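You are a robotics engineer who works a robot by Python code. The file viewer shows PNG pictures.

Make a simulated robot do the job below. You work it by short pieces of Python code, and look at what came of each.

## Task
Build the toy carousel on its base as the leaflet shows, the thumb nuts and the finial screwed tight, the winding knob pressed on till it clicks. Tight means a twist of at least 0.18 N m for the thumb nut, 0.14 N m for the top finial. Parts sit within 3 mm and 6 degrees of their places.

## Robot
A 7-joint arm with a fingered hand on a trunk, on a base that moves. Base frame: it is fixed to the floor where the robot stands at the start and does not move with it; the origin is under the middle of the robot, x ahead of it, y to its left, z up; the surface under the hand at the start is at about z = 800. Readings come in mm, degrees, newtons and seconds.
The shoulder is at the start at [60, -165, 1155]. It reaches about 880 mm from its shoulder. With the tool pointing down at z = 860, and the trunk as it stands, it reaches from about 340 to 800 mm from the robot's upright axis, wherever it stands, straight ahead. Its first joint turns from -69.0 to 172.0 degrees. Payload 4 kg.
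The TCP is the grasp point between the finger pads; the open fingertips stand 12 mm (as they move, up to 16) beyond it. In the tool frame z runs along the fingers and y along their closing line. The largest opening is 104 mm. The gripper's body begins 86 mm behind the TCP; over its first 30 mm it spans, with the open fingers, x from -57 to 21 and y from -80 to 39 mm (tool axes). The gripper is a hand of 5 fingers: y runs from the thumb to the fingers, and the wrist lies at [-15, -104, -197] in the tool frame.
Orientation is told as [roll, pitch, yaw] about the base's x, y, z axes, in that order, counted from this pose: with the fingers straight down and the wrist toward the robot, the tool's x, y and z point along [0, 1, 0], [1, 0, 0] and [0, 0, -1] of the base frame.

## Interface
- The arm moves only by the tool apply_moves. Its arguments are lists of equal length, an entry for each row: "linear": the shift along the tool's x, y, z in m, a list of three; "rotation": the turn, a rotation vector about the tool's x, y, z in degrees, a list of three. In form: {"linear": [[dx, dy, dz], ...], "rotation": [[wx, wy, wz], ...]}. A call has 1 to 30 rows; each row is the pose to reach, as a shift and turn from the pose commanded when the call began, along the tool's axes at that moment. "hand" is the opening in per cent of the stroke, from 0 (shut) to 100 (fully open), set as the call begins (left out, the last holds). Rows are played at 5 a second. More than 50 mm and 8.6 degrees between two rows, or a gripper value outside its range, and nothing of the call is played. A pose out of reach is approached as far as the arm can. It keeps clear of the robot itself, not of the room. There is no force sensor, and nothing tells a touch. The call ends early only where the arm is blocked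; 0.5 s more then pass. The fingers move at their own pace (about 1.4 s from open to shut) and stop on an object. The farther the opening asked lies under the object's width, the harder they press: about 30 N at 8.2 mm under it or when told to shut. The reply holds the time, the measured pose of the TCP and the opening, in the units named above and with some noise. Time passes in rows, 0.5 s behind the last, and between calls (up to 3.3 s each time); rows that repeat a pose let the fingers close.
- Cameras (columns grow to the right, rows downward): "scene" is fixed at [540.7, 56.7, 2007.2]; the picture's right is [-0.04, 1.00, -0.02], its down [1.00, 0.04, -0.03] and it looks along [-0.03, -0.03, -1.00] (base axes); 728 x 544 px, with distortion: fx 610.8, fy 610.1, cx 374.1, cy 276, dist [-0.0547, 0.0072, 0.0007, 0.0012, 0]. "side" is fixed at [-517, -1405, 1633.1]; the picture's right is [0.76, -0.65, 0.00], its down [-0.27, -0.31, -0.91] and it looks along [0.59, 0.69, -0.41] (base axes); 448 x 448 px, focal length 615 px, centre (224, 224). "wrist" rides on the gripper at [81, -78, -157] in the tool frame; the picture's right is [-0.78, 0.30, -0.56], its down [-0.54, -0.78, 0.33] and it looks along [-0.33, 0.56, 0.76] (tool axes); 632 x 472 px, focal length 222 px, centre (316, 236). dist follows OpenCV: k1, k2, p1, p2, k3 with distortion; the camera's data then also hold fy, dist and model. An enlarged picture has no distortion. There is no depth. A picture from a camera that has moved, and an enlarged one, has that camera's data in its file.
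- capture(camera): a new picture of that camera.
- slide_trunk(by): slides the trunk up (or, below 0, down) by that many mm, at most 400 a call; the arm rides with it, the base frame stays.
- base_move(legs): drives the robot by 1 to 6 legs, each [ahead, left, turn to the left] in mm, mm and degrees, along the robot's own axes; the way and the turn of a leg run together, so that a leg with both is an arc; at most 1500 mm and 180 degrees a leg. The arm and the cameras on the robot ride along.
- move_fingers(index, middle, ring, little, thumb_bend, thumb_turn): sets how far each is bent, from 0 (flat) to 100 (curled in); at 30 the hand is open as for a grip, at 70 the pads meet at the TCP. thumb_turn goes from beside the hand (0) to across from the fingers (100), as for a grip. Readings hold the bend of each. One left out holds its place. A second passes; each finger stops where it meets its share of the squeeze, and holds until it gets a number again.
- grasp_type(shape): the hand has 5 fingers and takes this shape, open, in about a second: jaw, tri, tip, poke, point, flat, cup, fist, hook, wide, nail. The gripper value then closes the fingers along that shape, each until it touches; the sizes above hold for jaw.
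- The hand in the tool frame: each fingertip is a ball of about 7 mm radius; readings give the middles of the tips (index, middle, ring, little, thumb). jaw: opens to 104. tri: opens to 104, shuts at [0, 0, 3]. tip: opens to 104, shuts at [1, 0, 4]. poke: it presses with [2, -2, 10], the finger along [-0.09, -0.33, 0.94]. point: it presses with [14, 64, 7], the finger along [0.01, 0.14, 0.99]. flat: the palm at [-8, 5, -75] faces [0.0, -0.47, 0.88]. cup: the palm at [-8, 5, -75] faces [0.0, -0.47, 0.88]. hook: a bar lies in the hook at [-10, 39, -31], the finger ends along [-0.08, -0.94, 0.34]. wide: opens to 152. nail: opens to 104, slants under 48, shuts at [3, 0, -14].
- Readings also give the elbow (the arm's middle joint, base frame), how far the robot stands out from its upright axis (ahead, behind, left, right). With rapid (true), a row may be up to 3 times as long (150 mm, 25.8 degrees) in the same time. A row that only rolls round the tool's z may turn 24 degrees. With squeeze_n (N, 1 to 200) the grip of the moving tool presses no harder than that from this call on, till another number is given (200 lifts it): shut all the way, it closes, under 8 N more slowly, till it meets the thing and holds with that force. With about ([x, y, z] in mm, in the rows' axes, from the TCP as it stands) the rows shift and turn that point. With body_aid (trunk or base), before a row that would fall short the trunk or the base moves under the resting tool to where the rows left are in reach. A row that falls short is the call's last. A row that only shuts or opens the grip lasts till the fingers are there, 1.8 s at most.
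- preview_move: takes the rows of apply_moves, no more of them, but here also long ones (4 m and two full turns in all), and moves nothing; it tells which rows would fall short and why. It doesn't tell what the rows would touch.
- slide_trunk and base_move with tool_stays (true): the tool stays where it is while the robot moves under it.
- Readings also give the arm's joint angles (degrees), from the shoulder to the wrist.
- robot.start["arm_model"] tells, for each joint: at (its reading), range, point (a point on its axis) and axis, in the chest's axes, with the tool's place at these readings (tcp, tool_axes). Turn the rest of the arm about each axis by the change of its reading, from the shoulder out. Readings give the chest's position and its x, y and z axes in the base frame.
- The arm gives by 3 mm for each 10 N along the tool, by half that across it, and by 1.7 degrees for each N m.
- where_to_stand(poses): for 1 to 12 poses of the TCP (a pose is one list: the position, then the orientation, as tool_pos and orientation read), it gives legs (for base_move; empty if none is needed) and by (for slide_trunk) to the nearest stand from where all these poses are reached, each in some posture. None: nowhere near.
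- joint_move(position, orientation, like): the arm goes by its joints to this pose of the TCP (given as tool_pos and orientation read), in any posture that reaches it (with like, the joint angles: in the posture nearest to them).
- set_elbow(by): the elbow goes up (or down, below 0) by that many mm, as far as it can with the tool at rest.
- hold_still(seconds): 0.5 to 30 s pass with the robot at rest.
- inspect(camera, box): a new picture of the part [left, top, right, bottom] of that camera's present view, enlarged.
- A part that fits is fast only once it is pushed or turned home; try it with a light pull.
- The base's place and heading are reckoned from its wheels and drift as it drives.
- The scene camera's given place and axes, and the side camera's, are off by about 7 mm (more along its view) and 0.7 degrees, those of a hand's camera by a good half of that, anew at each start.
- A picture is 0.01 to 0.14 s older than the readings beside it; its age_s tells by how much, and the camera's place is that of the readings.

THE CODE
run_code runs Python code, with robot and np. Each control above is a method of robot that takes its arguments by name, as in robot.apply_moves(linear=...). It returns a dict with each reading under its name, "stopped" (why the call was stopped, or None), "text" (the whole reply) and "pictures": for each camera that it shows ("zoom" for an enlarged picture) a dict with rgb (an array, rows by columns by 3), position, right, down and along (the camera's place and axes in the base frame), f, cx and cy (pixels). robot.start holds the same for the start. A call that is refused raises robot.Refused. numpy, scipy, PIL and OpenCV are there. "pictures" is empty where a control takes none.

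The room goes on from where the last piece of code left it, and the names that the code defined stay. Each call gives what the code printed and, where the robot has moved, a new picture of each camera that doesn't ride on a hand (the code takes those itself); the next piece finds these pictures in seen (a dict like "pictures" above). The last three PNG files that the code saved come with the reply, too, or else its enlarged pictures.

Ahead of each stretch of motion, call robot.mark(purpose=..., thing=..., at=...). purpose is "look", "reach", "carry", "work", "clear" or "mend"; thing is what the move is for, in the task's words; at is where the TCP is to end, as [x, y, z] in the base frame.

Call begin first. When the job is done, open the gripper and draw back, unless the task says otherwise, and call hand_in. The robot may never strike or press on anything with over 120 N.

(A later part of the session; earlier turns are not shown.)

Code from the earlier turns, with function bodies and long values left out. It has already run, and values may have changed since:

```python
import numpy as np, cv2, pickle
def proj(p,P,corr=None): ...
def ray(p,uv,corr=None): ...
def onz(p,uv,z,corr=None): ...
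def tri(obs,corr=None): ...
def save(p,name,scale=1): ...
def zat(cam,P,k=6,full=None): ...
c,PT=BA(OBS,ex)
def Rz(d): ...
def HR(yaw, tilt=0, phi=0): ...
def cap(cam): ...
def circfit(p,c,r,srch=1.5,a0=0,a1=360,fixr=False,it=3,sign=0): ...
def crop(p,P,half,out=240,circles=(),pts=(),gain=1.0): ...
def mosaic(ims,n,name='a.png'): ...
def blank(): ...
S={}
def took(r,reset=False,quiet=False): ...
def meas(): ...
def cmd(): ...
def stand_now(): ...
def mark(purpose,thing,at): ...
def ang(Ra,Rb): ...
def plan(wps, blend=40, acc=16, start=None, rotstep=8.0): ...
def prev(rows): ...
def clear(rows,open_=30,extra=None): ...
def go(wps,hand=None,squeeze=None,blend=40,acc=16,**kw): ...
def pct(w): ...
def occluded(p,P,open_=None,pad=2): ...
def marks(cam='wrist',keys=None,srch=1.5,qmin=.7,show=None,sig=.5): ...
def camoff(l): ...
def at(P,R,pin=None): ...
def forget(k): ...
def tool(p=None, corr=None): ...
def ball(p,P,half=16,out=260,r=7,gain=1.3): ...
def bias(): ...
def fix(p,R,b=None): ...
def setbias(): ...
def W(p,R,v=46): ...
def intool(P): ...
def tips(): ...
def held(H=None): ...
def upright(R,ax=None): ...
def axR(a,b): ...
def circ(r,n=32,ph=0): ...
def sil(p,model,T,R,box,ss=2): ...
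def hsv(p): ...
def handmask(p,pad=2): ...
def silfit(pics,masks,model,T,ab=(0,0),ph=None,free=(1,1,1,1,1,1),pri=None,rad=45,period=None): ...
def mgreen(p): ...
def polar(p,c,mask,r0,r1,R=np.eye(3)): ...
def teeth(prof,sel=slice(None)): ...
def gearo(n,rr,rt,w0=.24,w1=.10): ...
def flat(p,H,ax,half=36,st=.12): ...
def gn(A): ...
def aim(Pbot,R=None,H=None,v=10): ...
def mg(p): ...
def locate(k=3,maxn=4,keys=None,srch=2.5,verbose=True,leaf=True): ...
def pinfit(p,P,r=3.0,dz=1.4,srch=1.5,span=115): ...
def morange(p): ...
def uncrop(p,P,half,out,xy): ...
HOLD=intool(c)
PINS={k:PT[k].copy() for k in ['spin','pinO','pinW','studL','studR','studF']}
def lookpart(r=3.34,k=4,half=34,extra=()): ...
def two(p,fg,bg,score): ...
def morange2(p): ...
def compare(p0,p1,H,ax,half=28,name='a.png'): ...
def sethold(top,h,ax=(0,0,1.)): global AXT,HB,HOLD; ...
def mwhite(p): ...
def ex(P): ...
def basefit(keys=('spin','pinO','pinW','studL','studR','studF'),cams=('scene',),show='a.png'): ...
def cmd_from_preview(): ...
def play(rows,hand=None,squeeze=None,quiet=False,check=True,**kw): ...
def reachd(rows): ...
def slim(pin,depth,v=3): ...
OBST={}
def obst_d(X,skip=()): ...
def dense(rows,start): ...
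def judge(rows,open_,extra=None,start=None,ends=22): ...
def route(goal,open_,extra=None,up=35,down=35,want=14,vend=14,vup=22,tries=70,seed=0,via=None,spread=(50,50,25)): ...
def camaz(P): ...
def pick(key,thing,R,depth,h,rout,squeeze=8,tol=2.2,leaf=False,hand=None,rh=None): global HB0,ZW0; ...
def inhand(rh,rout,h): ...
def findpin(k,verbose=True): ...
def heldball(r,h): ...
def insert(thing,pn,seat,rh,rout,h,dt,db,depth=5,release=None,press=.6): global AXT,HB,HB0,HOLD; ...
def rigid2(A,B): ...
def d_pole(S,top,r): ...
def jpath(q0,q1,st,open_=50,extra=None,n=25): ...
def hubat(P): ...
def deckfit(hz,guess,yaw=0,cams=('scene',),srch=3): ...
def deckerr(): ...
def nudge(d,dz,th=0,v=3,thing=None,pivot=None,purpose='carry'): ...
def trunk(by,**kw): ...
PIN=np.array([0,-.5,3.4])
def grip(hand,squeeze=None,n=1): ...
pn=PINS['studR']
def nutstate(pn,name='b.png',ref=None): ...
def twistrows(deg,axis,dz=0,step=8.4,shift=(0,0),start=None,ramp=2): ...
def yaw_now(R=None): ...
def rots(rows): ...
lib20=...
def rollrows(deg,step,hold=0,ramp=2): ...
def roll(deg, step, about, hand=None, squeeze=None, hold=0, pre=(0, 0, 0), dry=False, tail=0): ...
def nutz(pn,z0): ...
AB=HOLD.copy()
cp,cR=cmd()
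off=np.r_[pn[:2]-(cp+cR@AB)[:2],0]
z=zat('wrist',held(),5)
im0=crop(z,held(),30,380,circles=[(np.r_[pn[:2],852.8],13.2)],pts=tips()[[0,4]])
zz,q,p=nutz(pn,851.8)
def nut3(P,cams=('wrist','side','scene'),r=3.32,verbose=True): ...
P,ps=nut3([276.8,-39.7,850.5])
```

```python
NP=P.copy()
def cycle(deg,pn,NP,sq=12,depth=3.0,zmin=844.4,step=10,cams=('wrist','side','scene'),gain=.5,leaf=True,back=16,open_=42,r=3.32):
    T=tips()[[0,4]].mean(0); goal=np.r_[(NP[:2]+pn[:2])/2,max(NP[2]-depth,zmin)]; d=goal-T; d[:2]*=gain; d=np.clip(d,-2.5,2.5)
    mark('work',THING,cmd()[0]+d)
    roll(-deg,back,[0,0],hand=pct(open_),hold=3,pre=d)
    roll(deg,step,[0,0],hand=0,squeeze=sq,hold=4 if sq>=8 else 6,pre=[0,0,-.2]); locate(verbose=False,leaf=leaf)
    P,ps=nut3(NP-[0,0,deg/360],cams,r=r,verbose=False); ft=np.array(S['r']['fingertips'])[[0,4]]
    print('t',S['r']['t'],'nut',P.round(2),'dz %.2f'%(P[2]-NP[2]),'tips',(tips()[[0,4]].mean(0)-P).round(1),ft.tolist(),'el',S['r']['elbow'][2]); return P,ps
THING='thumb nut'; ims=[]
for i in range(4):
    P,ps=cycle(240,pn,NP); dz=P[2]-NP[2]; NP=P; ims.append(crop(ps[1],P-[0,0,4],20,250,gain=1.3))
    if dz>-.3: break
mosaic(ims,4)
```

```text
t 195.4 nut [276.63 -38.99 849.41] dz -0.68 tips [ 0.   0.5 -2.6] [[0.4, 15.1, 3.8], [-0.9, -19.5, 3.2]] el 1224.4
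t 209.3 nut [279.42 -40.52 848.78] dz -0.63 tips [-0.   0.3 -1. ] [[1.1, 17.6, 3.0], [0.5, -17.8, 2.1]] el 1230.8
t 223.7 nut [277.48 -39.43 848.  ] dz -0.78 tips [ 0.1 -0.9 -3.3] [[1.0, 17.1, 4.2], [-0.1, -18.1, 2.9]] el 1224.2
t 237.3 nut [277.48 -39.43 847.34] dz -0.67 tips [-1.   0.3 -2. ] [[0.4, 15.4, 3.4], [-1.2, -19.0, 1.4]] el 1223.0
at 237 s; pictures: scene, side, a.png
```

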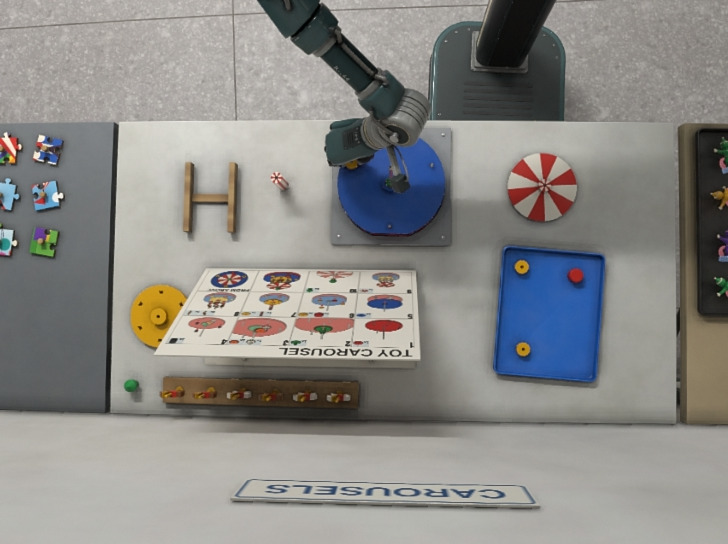

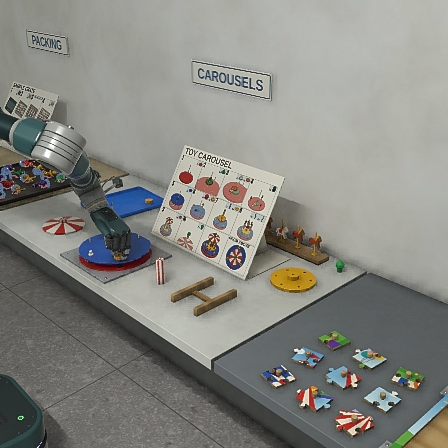

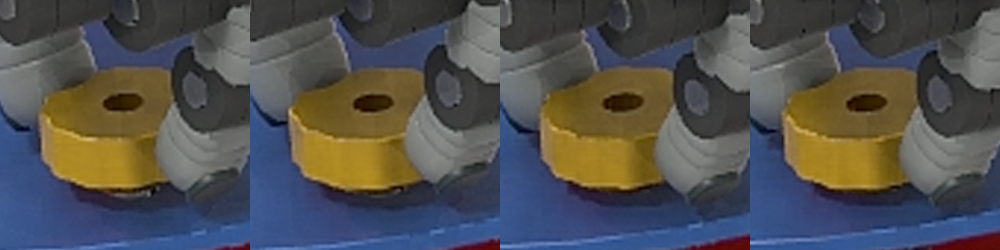

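```python
ims=[]
for i in range(3):
    P,ps=cycle(240,pn,NP,zmin=844.0); dz=P[2]-NP[2]; NP=P; ims+=[crop(ps[1],P-[0,0,4],20,250,gain=1.3),crop(ps[0],P-[0,0,4],24,250,gain=1.3)]
    if dz>-.45: break
mosaic(ims,6)
```

```text
t 251.5 nut [278.14 -39.97 846.76] dz -0.57 tips [ 3.1  1.  -3.6] [[1.9, 16.1, 4.5], [0.5, -17.9, 3.4]] el 1218.4
t 265.6 nut [278.14 -39.97 846.1 ] dz -0.67 tips [ 3.9  4.7 -0.1] [[3.2, 2.9, 3.0], [2.3, -11.7, 3.4]] el 1225.4
t 280.4 nut [278.14 -39.97 845.43] dz -0.67 tips [-3.9 -3.5 -4.1] [[2.5, 3.7, 3.8], [-2.3, -3.4, 2.9]] el 1225.2
at 286 s; pictures: scene, side, a.png
```

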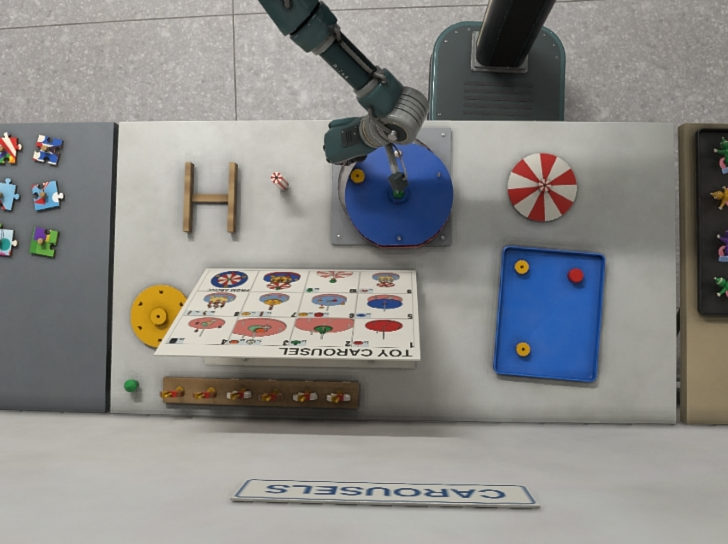

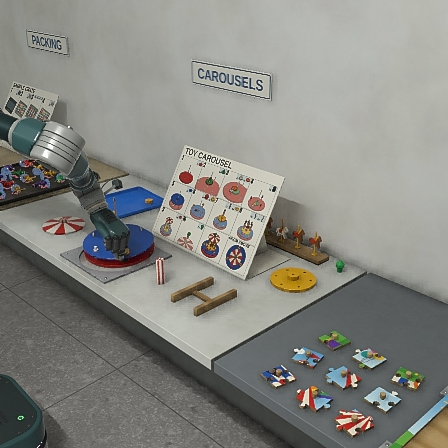

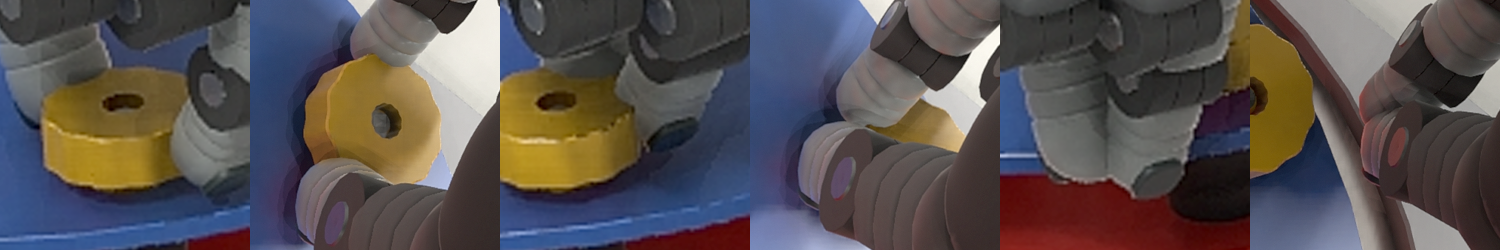

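```python
print(S['r']['text'][:700]); print(tool()[0],cmd()[0],tips()[[0,4]])
C=np.array([325,50,835.])
zs_=zat('scene',C,4); zd=zat('side',C+[0,0,40],3.2); save(zs_,'a.png',1.2); save(zd,'b.png',1.8); save(zat('wrist',tool()[0],1.8),'c.png',1.2)
```

```text
t: 280.4
tool_pos: [277.8, -47.1, 844.1]
orientation: [0.3, 0.1, -80.9]
grip_width: 0.0
shape: tip
bend: [70.0, 100.0, 100.0, 100.0, 70.0, 100.0]
fingertips: [[2.5, 3.7, 3.8], [-7.6, -2.2, -58.3], [-24.5, -4.7, -64.8], [-36.9, -6.0, -70.0], [-2.3, -3.4, 2.9]]
joint angles: [65.7, 69.8, -108.9, 114.6, 36.2, -86.0, 144.4]
elbow: [77.6, -149.3, 1225.2]
joints allow a turn about the tool's z of: [50.0, -90.0]
trunk travel left (down, up): [-780.0, 130.0]
robot x, y, heading: [-103.7, 323.8, 0.1]
stands out: [410.0, 240.0, 240.0, 554.0]
chest position: [-102.3, 322.4, 1286.5]
chest axes: [[1.0, 0.0022, -0.0018], [-0.0021, 1.0, 0.0035], [0.0018, -0.0035, 1.0]]
[274.12 -43.33 844.71] [276.06 -44.2  844.16] [[277.2  -46.56 840.9 ]
 [271.29 -40.35 841.81]]
at 291 s; pictures: a.png, b.png, c.png
```

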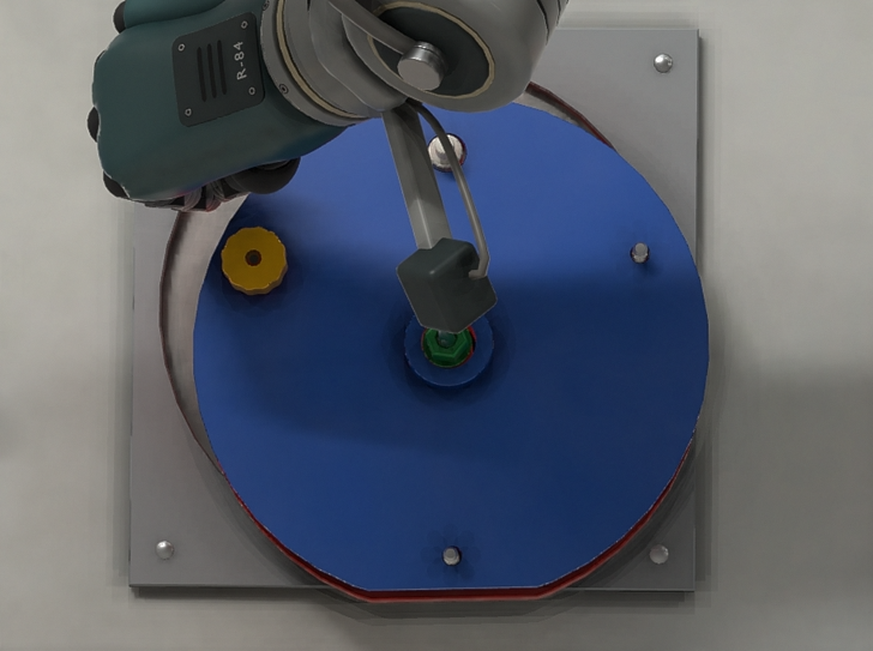

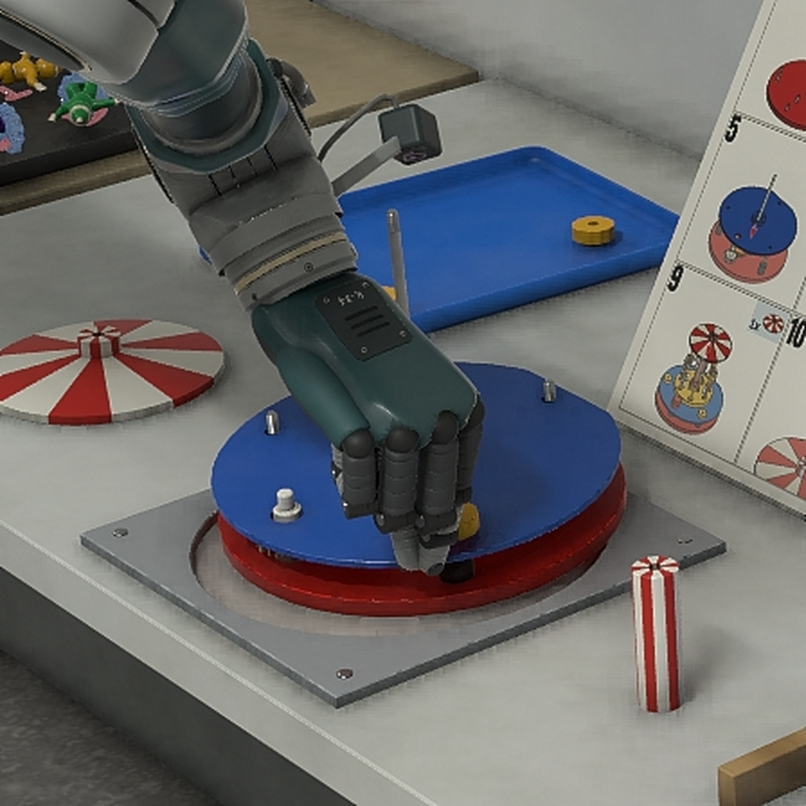

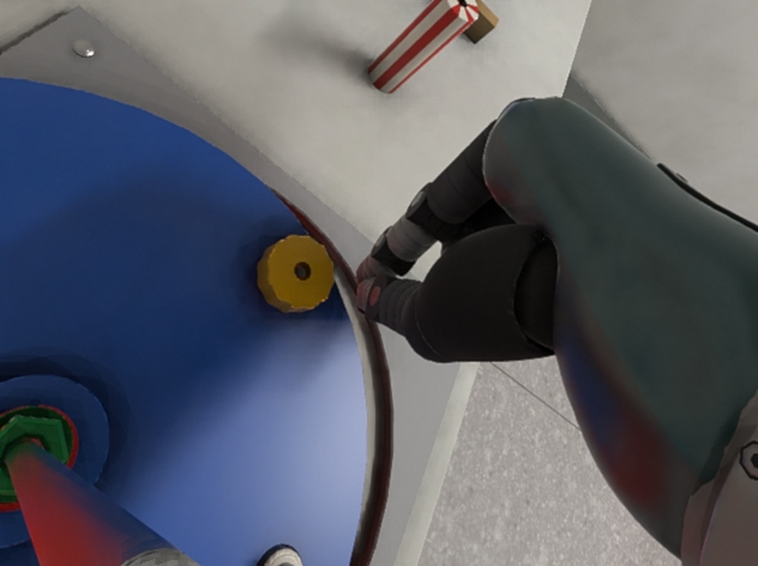

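```python
def triring(P,r,cams=('scene','side'),srch=3,arcs={}):
    P=np.array(P,float); ps=[zat(c,P,6) for c in cams]
    for it in range(3):
        fit=[circfit(p,P,r,srch if it==0 else 1.3,fixr=True,it=4,**arcs.get(p['cam'],{})) for p in ps]; P=tri([(p,proj(p,f[0])) for p,f in zip(ps,fit)])
    return P,[round(f[2],2) for f in fit],ps
zs_=zat('scene',C,4); zd=zat('side',C+[0,0,40],3.2)
CP={}
for k,a,b in(('studL',(641,251),(271,414)),('studF',(451,554),(548,383)),('white',(446,150),(285,494))):
    CP[k]=tri([(zs_,np.array(a)/1.2),(zd,np.array(b)/1.8)])
CP['nut']=tri([(zs_,np.array((253,258))/1.2),(zat('wrist',tool()[0],1.8),np.array((303,271))/1.2)])
print(CP); ims=[]
for k in('studL','studF'):
    p=zat('scene',CP[k],6); c,q=pinfit(p,CP[k],2.9,2,srch=2); print(k,c,q); CP[k]=c; ims.append(crop(p,c,9,200,circles=[(c-[0,0,2],2.9)],gain=1.3))
P,q,ps=triring(CP['nut'],3.32,('scene','wrist')); print(P,q); CP['nut']=P; ims+=[crop(p,P,16,200,circles=[(P,3.32)],gain=1.3) for p in ps]
th,t_,res=rigid2([PINS['studL'],PINS['studF'],PINS['studR']],[CP['studL'],CP['studF'],CP['nut']]); cen=Rz(th)[:2,:2]@PINS['spin'][:2]+t_; print(th,cen,res,PT['spin'],PT['spinfoot'],PT['studF']-PT['spin'],PT['pinW']-PT['spin'],PINS['studF']-PINS['pinW'])
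mosaic(ims,4)
```

```text
{'studL': array([292.86, 130.93, 851.33]), 'studF': array([419.42,  61.37, 855.61]), 'white': array([254.4,  50.6, 846.9]), 'nut': array([303.15, -25.31, 848.41])}
studL [292.66 130.85 851.33] 0.7528089887640449
studF [420.03  61.83 855.61] 0.7088607594936709
[303.23 -25.06 848.77] [1.0, 1.0]
1.5766233338177595 [334.13  55.68] [[-0.16  0.09]
 [-0.16 -0.32]
 [ 0.32  0.23]] [312.31  40.3  973.69] [312.18  40.17 811.56] [  85.59    2.97 -129.17] [ -80.63   -3.65 -148.99] [166.4    6.88  19.82]
at 299 s; pictures: a.png
```

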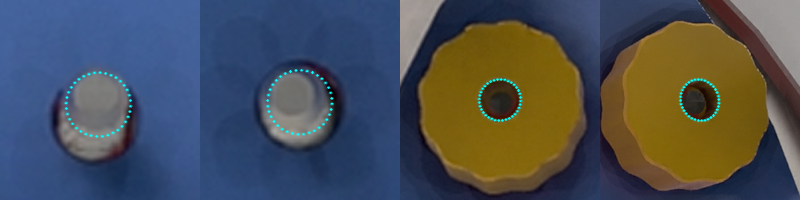

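```python
cp,cR=cmd(); mark('mend','carousel base',cp+[0,0,60]); go([(cp+[-1,-1,12],cR,3),(cp+[-10,-15,60],cR,14)],blend=4,acc=4); locate()
zs_=zat('scene',C,4); zd=zat('side',C+[0,0,40],3.2); save(zs_,'a.png',1.0); save(zd,'b.png',1.5)
```

```text
t 302.3 p [265.4 -56.7 904.8] err [-0.7  2.5  0.6] [ 0.  -0.2 -0.2] w 0.0 q [70, 78, -105, 122, 39, -90, 138] 
loc n 32 1 rms 0.20 sd [0.4 0.3 0.3] true-cmd [-1.2  1.5  1.5] [ 0.1 -0.2 -0.1] true-cam [-0.4 -0.7  0.4] true-read [-0.5 -1.   0.9]
at 307 s; pictures: scene, side, a.png, b.png
```

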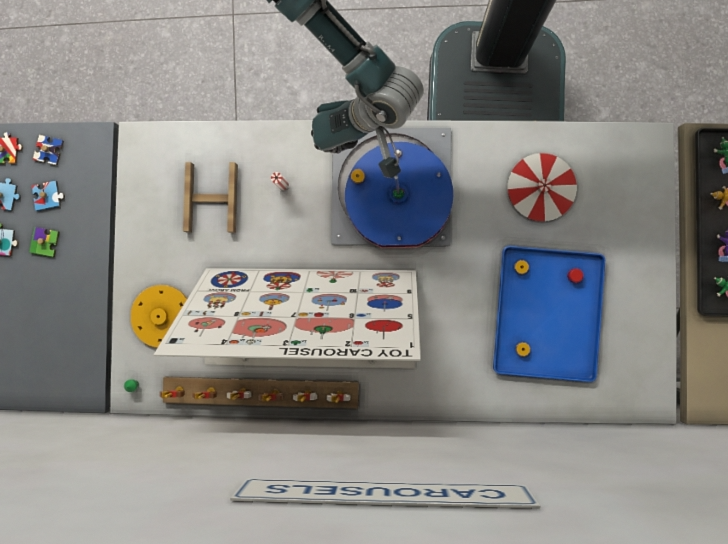

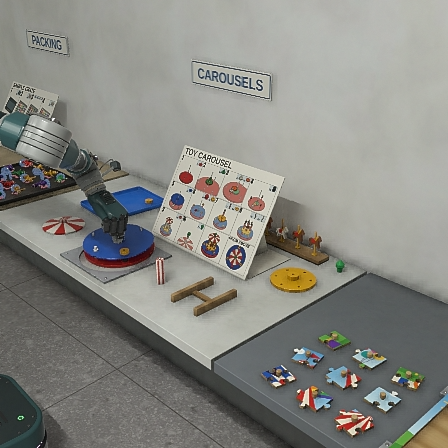

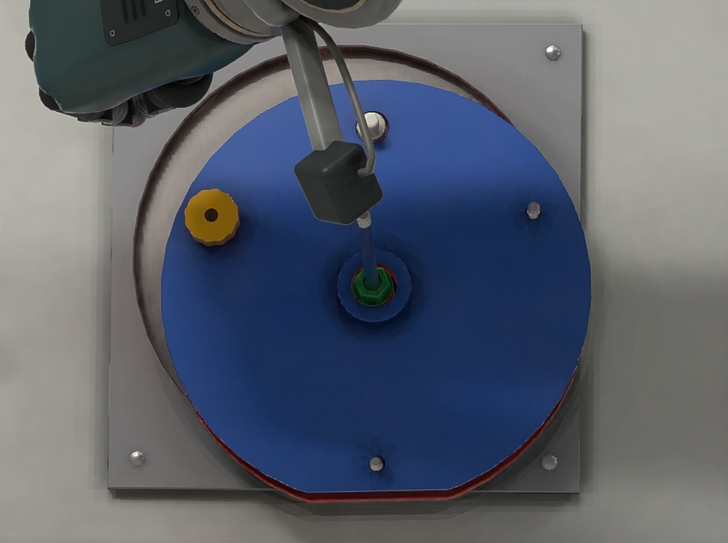

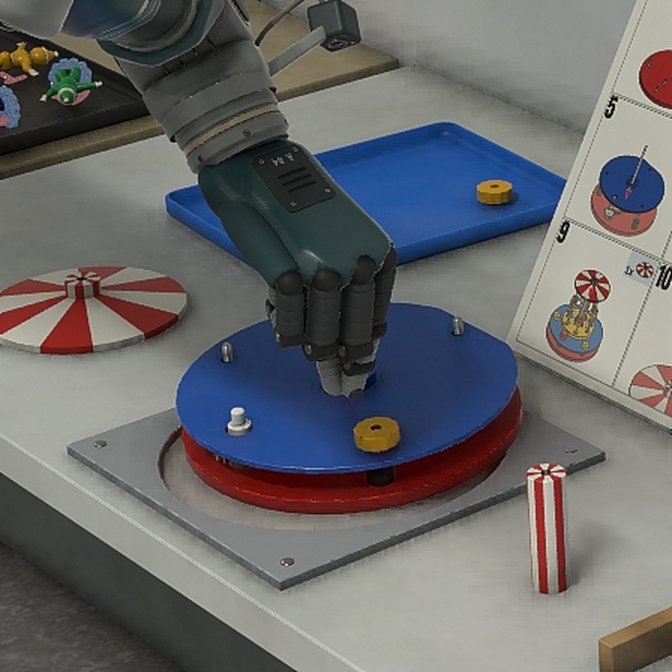

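```python
OBST0=dict(OBST)
OBST.update(spin=([330,53,980],6),deck=([334,55.7,846],104),dhub=([334,55.7,849],18),green=([334,55.7,858],10),studL=(CP['studL'],3),studF=(CP['studF'],3),studR=(CP['nut'],13.5),white=(CP['white'],5))
Rm=HR(35,28); G=np.array([332.5,54.7,882]); xh=np.array([-np.sin(np.radians(35)),np.cos(np.radians(35)),0]); S['bias']=(np.array([-.5,.3,1.]),np.eye(3))
pre=W(at(G-xh*22+[0,0,2],Rm),Rm,12); cp,cR=cmd()
rows=plan([([310,-30,905],HR(0,15)),(pre[0]-xh*25+[0,0,6],Rm),pre],blend=[40,12]); print(len(rows),judge(rows,34,ends=0),prev(rows))
mark('mend','carousel base',pre[0]); play(rows+[rows[-1]]*2,hand=pct(34)); locate(); print(tips()[[0,4]]-G)
zw=zat('wrist',G,2.5); zd=zat('side',G+[0,0,30],5); zs_=zat('scene',G,5); L=[G+np.array([-.051,-.032,1])*h for h in(-20,0,20,50,97)]
mosaic([crop(p,G+[0,0,20],75,380,pts=L) for p in(zw,zs_,zd)],3)
```

```text
18 ((16.5, 'spin'), 343, 531, np.float64(143.78359914563026)) every row is in reach
t 313.2 p [347.7  33.7 885.9] err [ 0.7 -1.6 -0.1] [ 0.1 -0.   0. ] w 34.8 q [63, 74, -97, 85, 142, -42, -51] 
loc n 34 2 rms 1.62 sd [0.2 0.3 0.3] true-cmd [ 0.4 -0.6  1.1] [ 0.1 -0.1 -0.1] true-cam [-0.7 -0.7 -0.1] true-read [-0.4  1.   1.2]
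[[ 32.71  -4.36   1.87]
 [ -6.72 -33.31   2.52]]
at 313 s; pictures: scene, side, a.png
```

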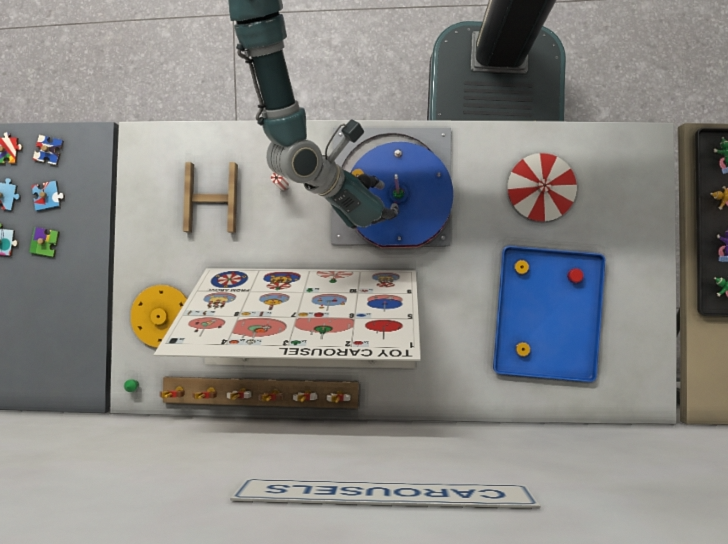

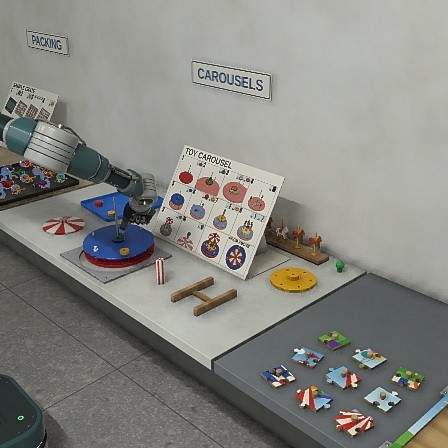

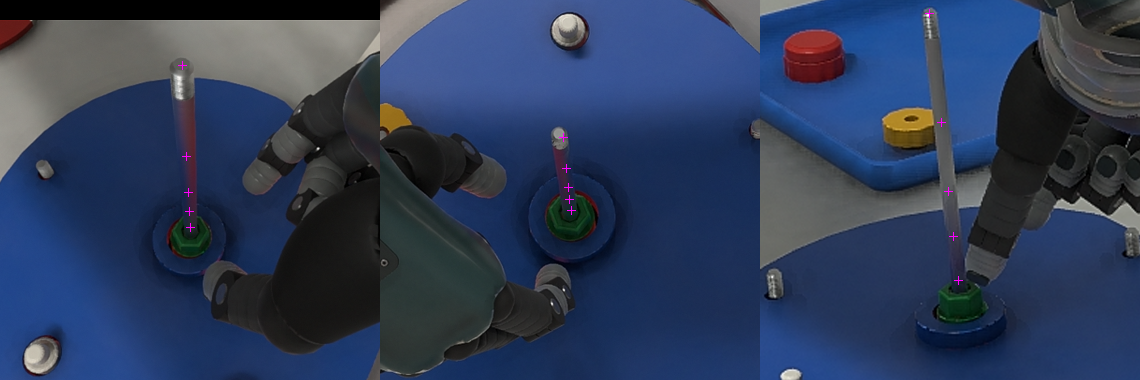

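```python
S['bias']=(np.array([0,0,1.]),np.eye(3)); w=W(at(G,Rm),Rm,7); mark('mend','carousel base',w[0]); rows=plan([w],acc=4); play(rows+[rows[-1]],hand=pct(22),quiet=True); locate(); d=tool()[1].T@(tips()[[0,4]].mean(0)-G); print(d,(tips()[[0,4]].mean(0)-G)@xh)
if abs((tips()[[0,4]].mean(0)-G)@xh)<1.3:
    grip(0,8); print(S['r']['fingertips']); locate(verbose=False); print(tips()[[0,4]]-G)
    if S['r']['grip_width']<8:
        ft=np.array(S['r']['fingertips']); 
zw=zat('wrist',G,4); zs_=zat('scene',G,6)
mosaic([crop(p,G,35,380,pts=L) for p in(zw,zs_)],2)
```

```text
loc n 36 2 rms 0.21 sd [0.2 0.3 0.3] true-cmd [-1.3  0.3  1.4] [ 0.1 -0.  -0.1] true-cam [-0.1  0.1 -0. ] true-read [-0.  -0.2 -0.2]
[ 1.48 -0.71 -0.01] 1.3086731854464495
at 315 s; pictures: scene, side, a.png
```

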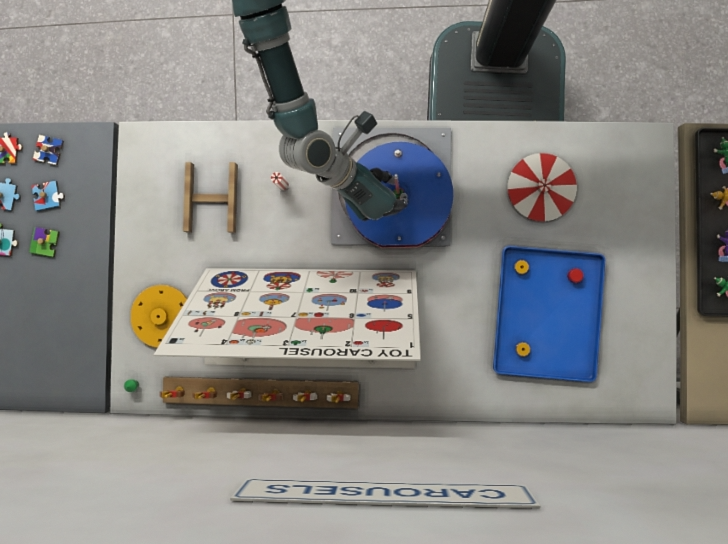

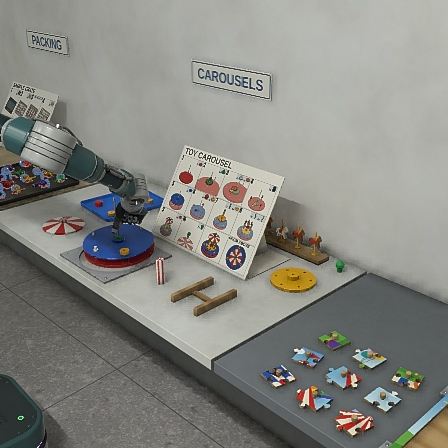

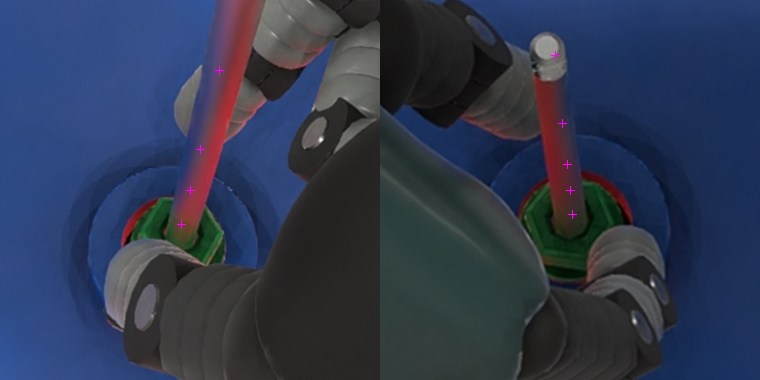

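```python
cp,cR=cmd(); q_=(cp-xh*1.1,cR); mark('mend','carousel base',q_[0]); play([q_]*5,hand=0,squeeze=10); locate(); print(S['r']['fingertips'],(tips()[[0,4]].mean(0)-G)@xh)
zw=zat('wrist',G,4); zs_=zat('scene',G,6)
mosaic([crop(p,G,35,380,pts=L) for p in(zw,zs_)],2)
```

```text
t 316.1 p [334.   53.3 883.5] err [-0.5  0.5 -0.5] [ 0.3 -0.1 -0.1] w 2.2 q [62, 75, -97, 90, 140, -38, -49] 
loc n 28 2 rms 0.25 sd [0.2 0.3 0.3] true-cmd [-1.1  0.2  0.2] [ 0.1 -0.  -0.1] true-cam [-0.5 -0.7 -0.1] true-read [-0.6 -0.3  0.7]
[[3.2, 8.2, 4.2], [-9.0, -2.6, -50.7], [-24.6, -7.1, -59.4], [-35.7, -8.1, -64.4], [0.0, -8.1, 3.1]] 1.1812541041019498
at 316 s; pictures: scene, side, a.png
```

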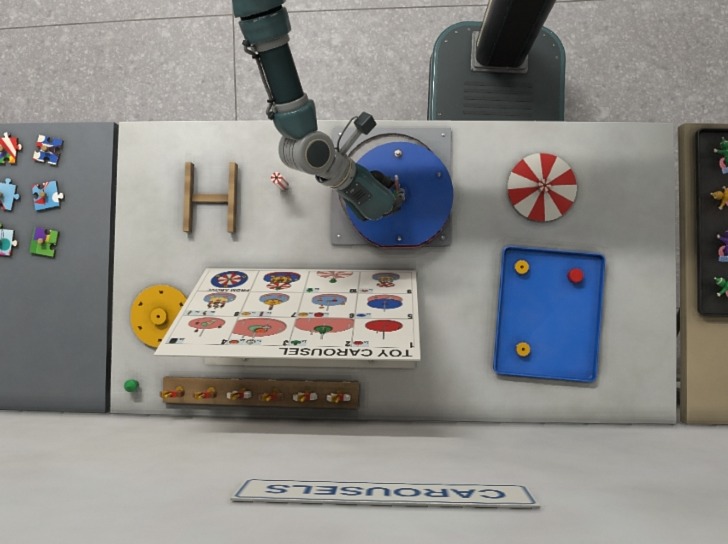

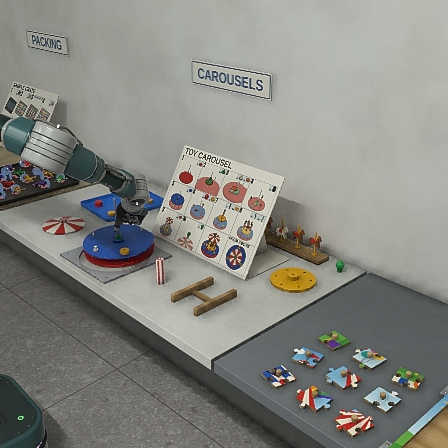

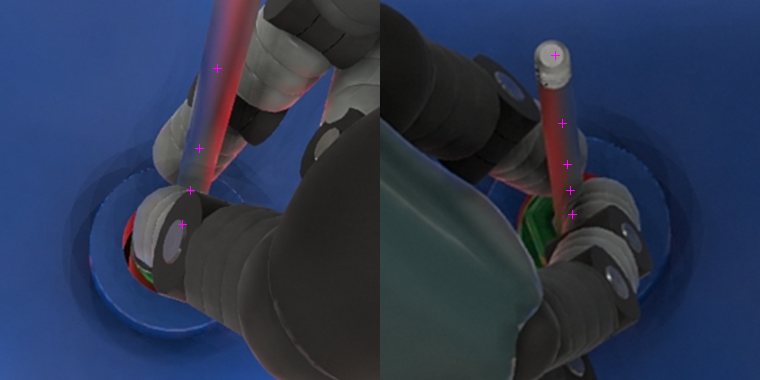

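```python
def basepose(guess,z=(0,0,0),keys=('studL','studF','nutR')):
    th0,cen0=guess; A=[];B=[];ims=[]; f=cap('scene')
    for k,dz in zip(keys,z):
        P0=PINS['stud'+k[-1]].copy(); P=np.r_[Rz(th0)[:2,:2]@(P0-PINS['spin'])[:2]+cen0,(P0[2] if k[:4]=='stud' else 846.3)+dz]; p=zat('scene',P,6,f)
        c,q=pinfit(p,P,2.9,2,srch=3) if k[:4]=='stud' else (lambda o:(o[0],o[2]))(circfit(p,P,3.32,3,fixr=True,it=4))
        ims.append(crop(p,c,9,150,circles=[(c,3)],gain=1.3)); print(k,c.round(1),round(q,2),end=' | ')
        if q>.6: A.append(P0);B.append(c)
    th,t_,res=rigid2(A,B); cen=Rz(th)[:2,:2]@PINS['spin'][:2]+t_; print('turn',round(th,2),'centre',cen); return th,cen,ims
cp,cR=cmd(); D=np.array([-17,-12,-2.]); pv=cR@PIN; R2=Rz(-1.5)@cR
mark('mend','carousel base',cp+D); go([(cp+D+pv-Rz(-1.5)@pv-xh*.6,R2,3.5)],acc=2); locate(); print(S['r']['fingertips'])
th,cen,ims=basepose((.5,np.array([317.5,43.7])),(5,8,0),('studL','studF'))
zs_=zat('scene',[312,40,820],4); save(zs_,'a.png'); mosaic(ims,3,'b.png')
```

```text
t 318.2 p [314.9  42.4 881. ] err [-2.8  2.1 -1. ] [ 0.   0.1 -0.1] w 2.1 q [60, 78, -97, 92, 141, -37, -50] 
loc n 38 2 rms 0.20 sd [0.2 0.3 0.4] true-cmd [-2.6  2.6  0.1] [-0.1  0.1 -0.1] true-cam [ 0.8 -0.8 -0.6] true-read [0.2 0.5 1.1]
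[[1.9, 1.7, 1.6], [-7.5, -2.2, -58.4], [-26.4, -4.3, -65.2], [-35.5, -6.3, -69.9], [0.9, -3.7, 2.6]]
studL [277.9 116.2 849.3] 0.51 | studF [401.9  46.5 852.5] 0.7 | turn 0.0 centre [316.04  43.03]
at 318 s; pictures: scene, side, a.png, b.png
```

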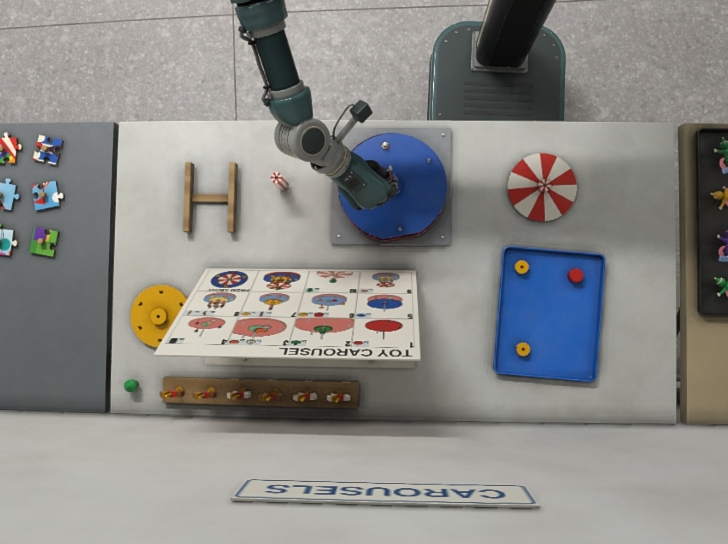

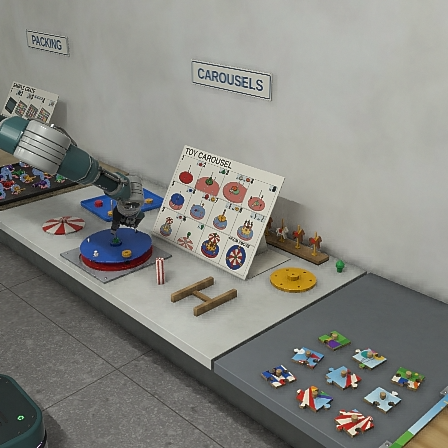

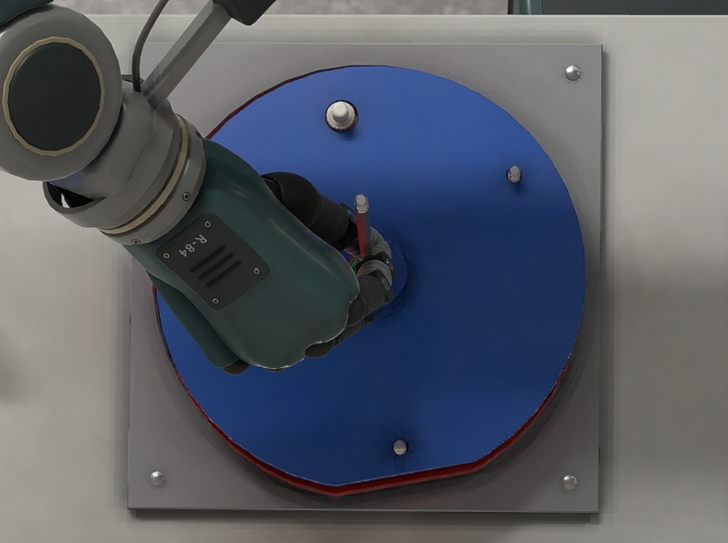

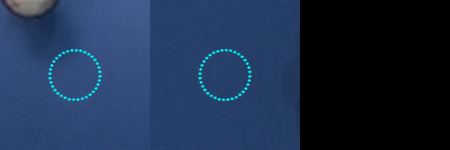

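```python
zd=zat('side',[312,40,860],3.2); zw=zat('wrist',tool()[0],2.2)
save(zd,'a.png',1.6); save(zw,'b.png',1.0); print(tips()[[0,4]])
for k,uv,z in(('studL',(514,172),848),('studF',(400,446),850),('white',(341,113),847.5),('spin',(361,201),976)): print(k,onz(zs_,np.array(uv,float),z))
```

```text
[[315.22  45.79 881.56]
 [310.94  42.46 880.23]]
studL [265.64 110.16 848.  ]
studF [401.72  62.38 850.  ]
white [240.68  24.86 847.5 ]
spin [311.36  39.75 976.  ]
at 318 s; pictures: a.png, b.png
```

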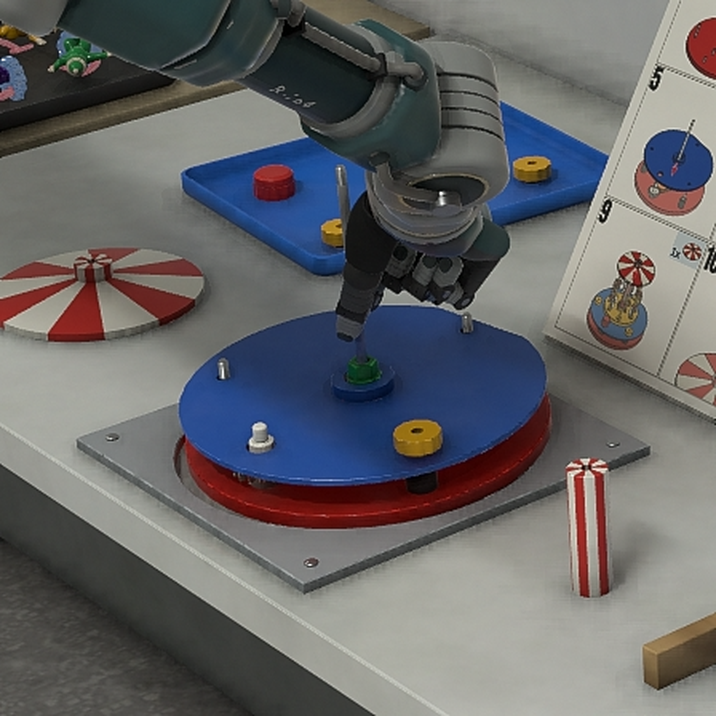

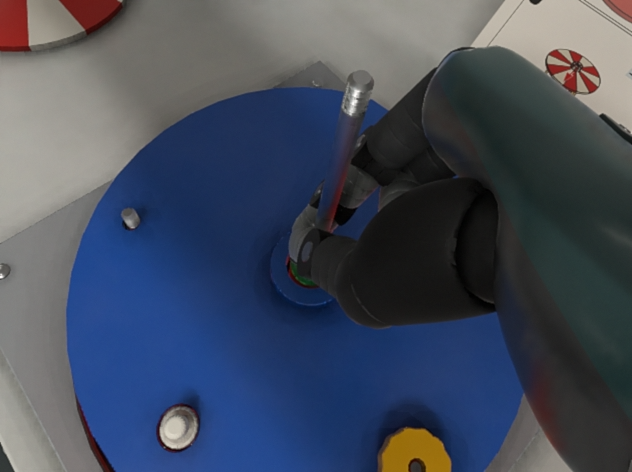

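```python
cp,cR=cmd(); Rt=HR(10,0); NP=np.array([301,-41.3,849.]); OBST.update(spin=([313,40.5,977],5),deck=([319,43,843],104),dhub=([319,43,848],18),green=([319,43,857],10),studL=([265.6,110,849],3),studF=([401.7,62.4,855],3),studR=(NP,13.5),white=([240.7,24.9,847],5))
rows=[(cp,cR)]*2+plan([(cp-xh*38+[0,0,3],cR,12),([303,-40,900],Rt,30)],blend=15); print(judge(rows[4:],32,ends=0))
mark('mend','carousel base',rows[-1][0]); play(rows,hand=pct(32))
took(robot.grasp_type(shape='tri')); print(S['r']['fingertips'],S['r']['bend']); locate()
P,q,ps=triring(NP,3.32,('wrist','side'),srch=4); print(P,q); NP=P
mosaic([crop(p,P,30,330,circles=[(P,3.32)],gain=1.3) for p in ps]+[crop(zat('wrist',tool()[0],2),tool()[0],80,330)],3)
```

```text
((9.5, 'spin'), 393, 517, np.float64(98.01842413892032))
t 322.0 p [302.4 -39.  901.2] err [-0.6  1.   1.2] [-0.1 -0.1 -0.4] w 32.4 q [65, 93, -102, 116, 44, -24, 42] 
t 322.9 p [302.6 -39.  901.1] err [-0.4  1.   1.1] [-0.1 -0.  -0.3] w 95.5 q [65, 93, -102, 116, 45, -24, 41] 
[[7.9, 58.3, 3.5], [-8.2, 53.3, 3.7], [-25.1, -6.8, -55.2], [-35.5, -7.8, -62.4], [0.3, -58.8, 1.9]] [31.0, 34.0, 95.0, 96.0, 33.0, 98.0]
loc n 209 1 rms 0.17 sd [0.1 0.2 0.2] true-cmd [-1.3  0.8  1.3] [-0.3  0.  -0.2] true-cam [ 0.1  0.1 -0.3] true-read [-0.9 -0.2  0.3]
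[299.73 -41.19 848.99] [1.0, 0.73]
at 323 s; pictures: scene, side, a.png
```

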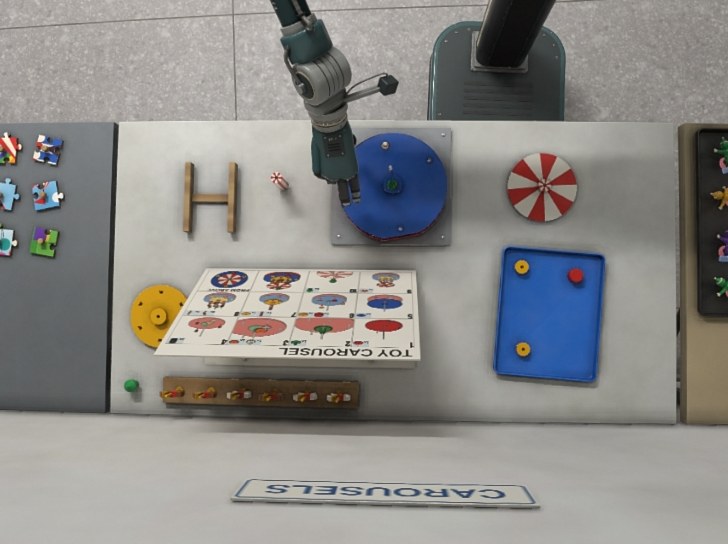

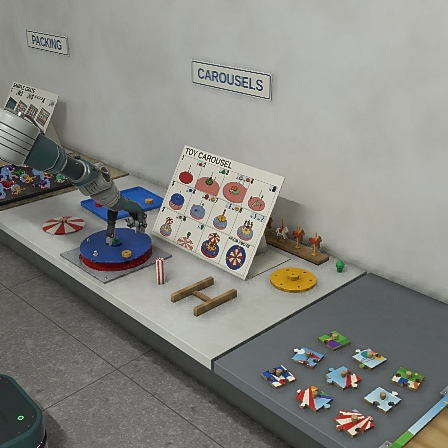

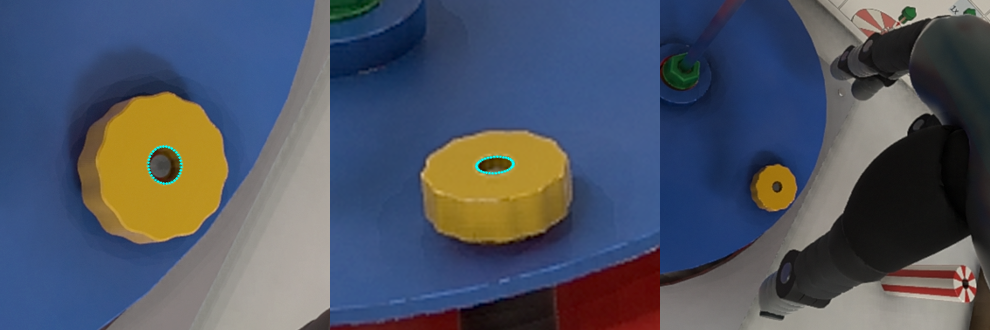

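```python
PIN3=np.array([0,.6,3.6]); S['bias']=(np.array([-.8,.5,1.2]),np.eye(3)); w=W(at(NP-[0,0,2.4],Rt,PIN3),Rt,6)
rows=plan([(w[0]+[0,0,22],Rt,12),w],acc=4); mark('mend','carousel base',w[0]); play(rows+[rows[-1]],hand=pct(42),quiet=True); locate(); print(intool(NP),S['r']['fingertips'])
h=intool(NP)
if abs(h[0])<2 and abs(h[1]-.6)<2.5 and -.3<h[2]<2.6:
    play([cmd()]*5,hand=0,squeeze=10,check=False); locate(verbose=False); print(S['r']['fingertips'])
P,q,ps=triring(NP,3.32,('wrist','side'),srch=2); print(P,q,intool(P)); ZW1=ps[0]
mosaic([crop(p,P,30,330,circles=[(P,3.32)],gain=1.3) for p in ps],3)
```

```text
loc n 189 0 rms 0.20 sd [0.1 0.2 0.2] true-cmd [-0.2  1.6  1. ] [-0.2  0.  -0.2] true-cam [ 0.5 -2.3  0.1] true-read [ 0.8 -1.3  1.2]
[-0.96 -0.19  0.98] [[9.6, 28.5, 4.3], [-9.0, 27.3, 3.4], [-25.1, -6.8, -55.2], [-35.9, -7.8, -60.6], [-0.5, -28.8, 3.1]]
t 327.2 p [298.9 -39.2 848.6] err [-1.1  2.6 -0.4] [-0.1 -0.  -0.3] w 19.0 q [60, 87, -104, 110, 27, -19, 58] 
[[9.6, 14.4, 4.4], [-8.9, 16.2, 3.8], [-25.3, -6.2, -64.0], [-36.2, -5.4, -69.0], [-0.2, -18.2, 3.3]]
[299.65 -41.16 848.98] [1.0, 0.71] [-0.67 -0.06  0.78]
at 327 s; pictures: scene, side, a.png
```

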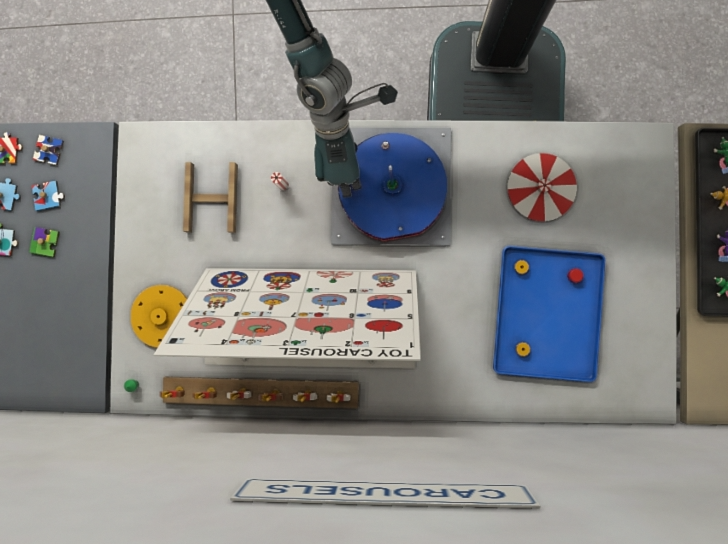

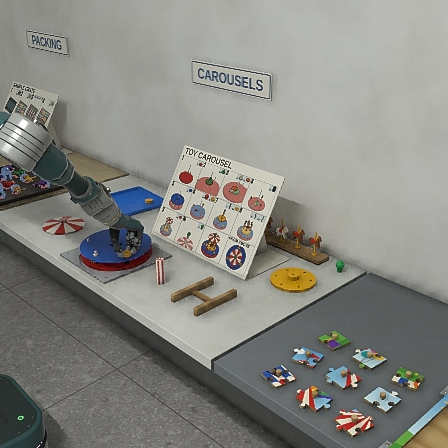

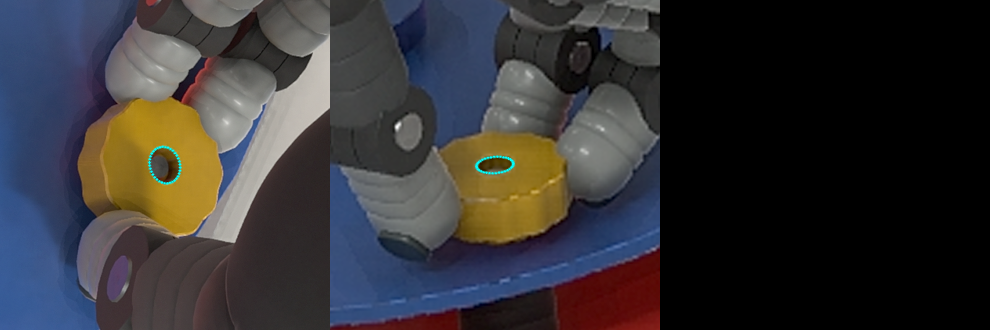

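```python
sethold(P,12.7); cp,cR=cmd(); D=np.array([-18.5,1.4,-1.5]); pv=cR@HOLD; th=-9.7
mark('mend','carousel base',cp+D); go([(cp+D+pv-Rz(th)@pv,Rz(th)@cR,3)],acc=2); locate(); print(S['r']['fingertips'])
P,q,ps=triring(held(),3.32,('wrist','side'),srch=2.5); print(P,q,held())
zs_=zat('scene',[312,40,820],4); zd=zat('side',[312,40,860],3.2); save(zs_,'a.png'); save(zd,'b.png',1.4)
```

```text
t 329.5 p [281.3 -39.2 848.3] err [-0.3  1.2  0.8] [0.2 0.  0.1] w 18.9 q [56, 89, -104, 115, 13, -27, 79] 
loc n 211 0 rms 0.13 sd [0.2 0.2 0.2] true-cmd [-0.4  0.8  1.7] [-0.  -0.1  0. ] true-cam [-0.  -0.4  0.6] true-read [-0.1 -0.3  0.9]
[[9.2, 13.1, 3.4], [-8.9, 16.2, 3.8], [-25.6, -4.3, -65.7], [-36.5, -4.7, -70.9], [1.0, -13.0, 1.2]]
[281.59 -39.47 849.68] [1.0, 0.58] [281.15 -40.24 848.44]
at 329 s; pictures: scene, side, a.png, b.png
```

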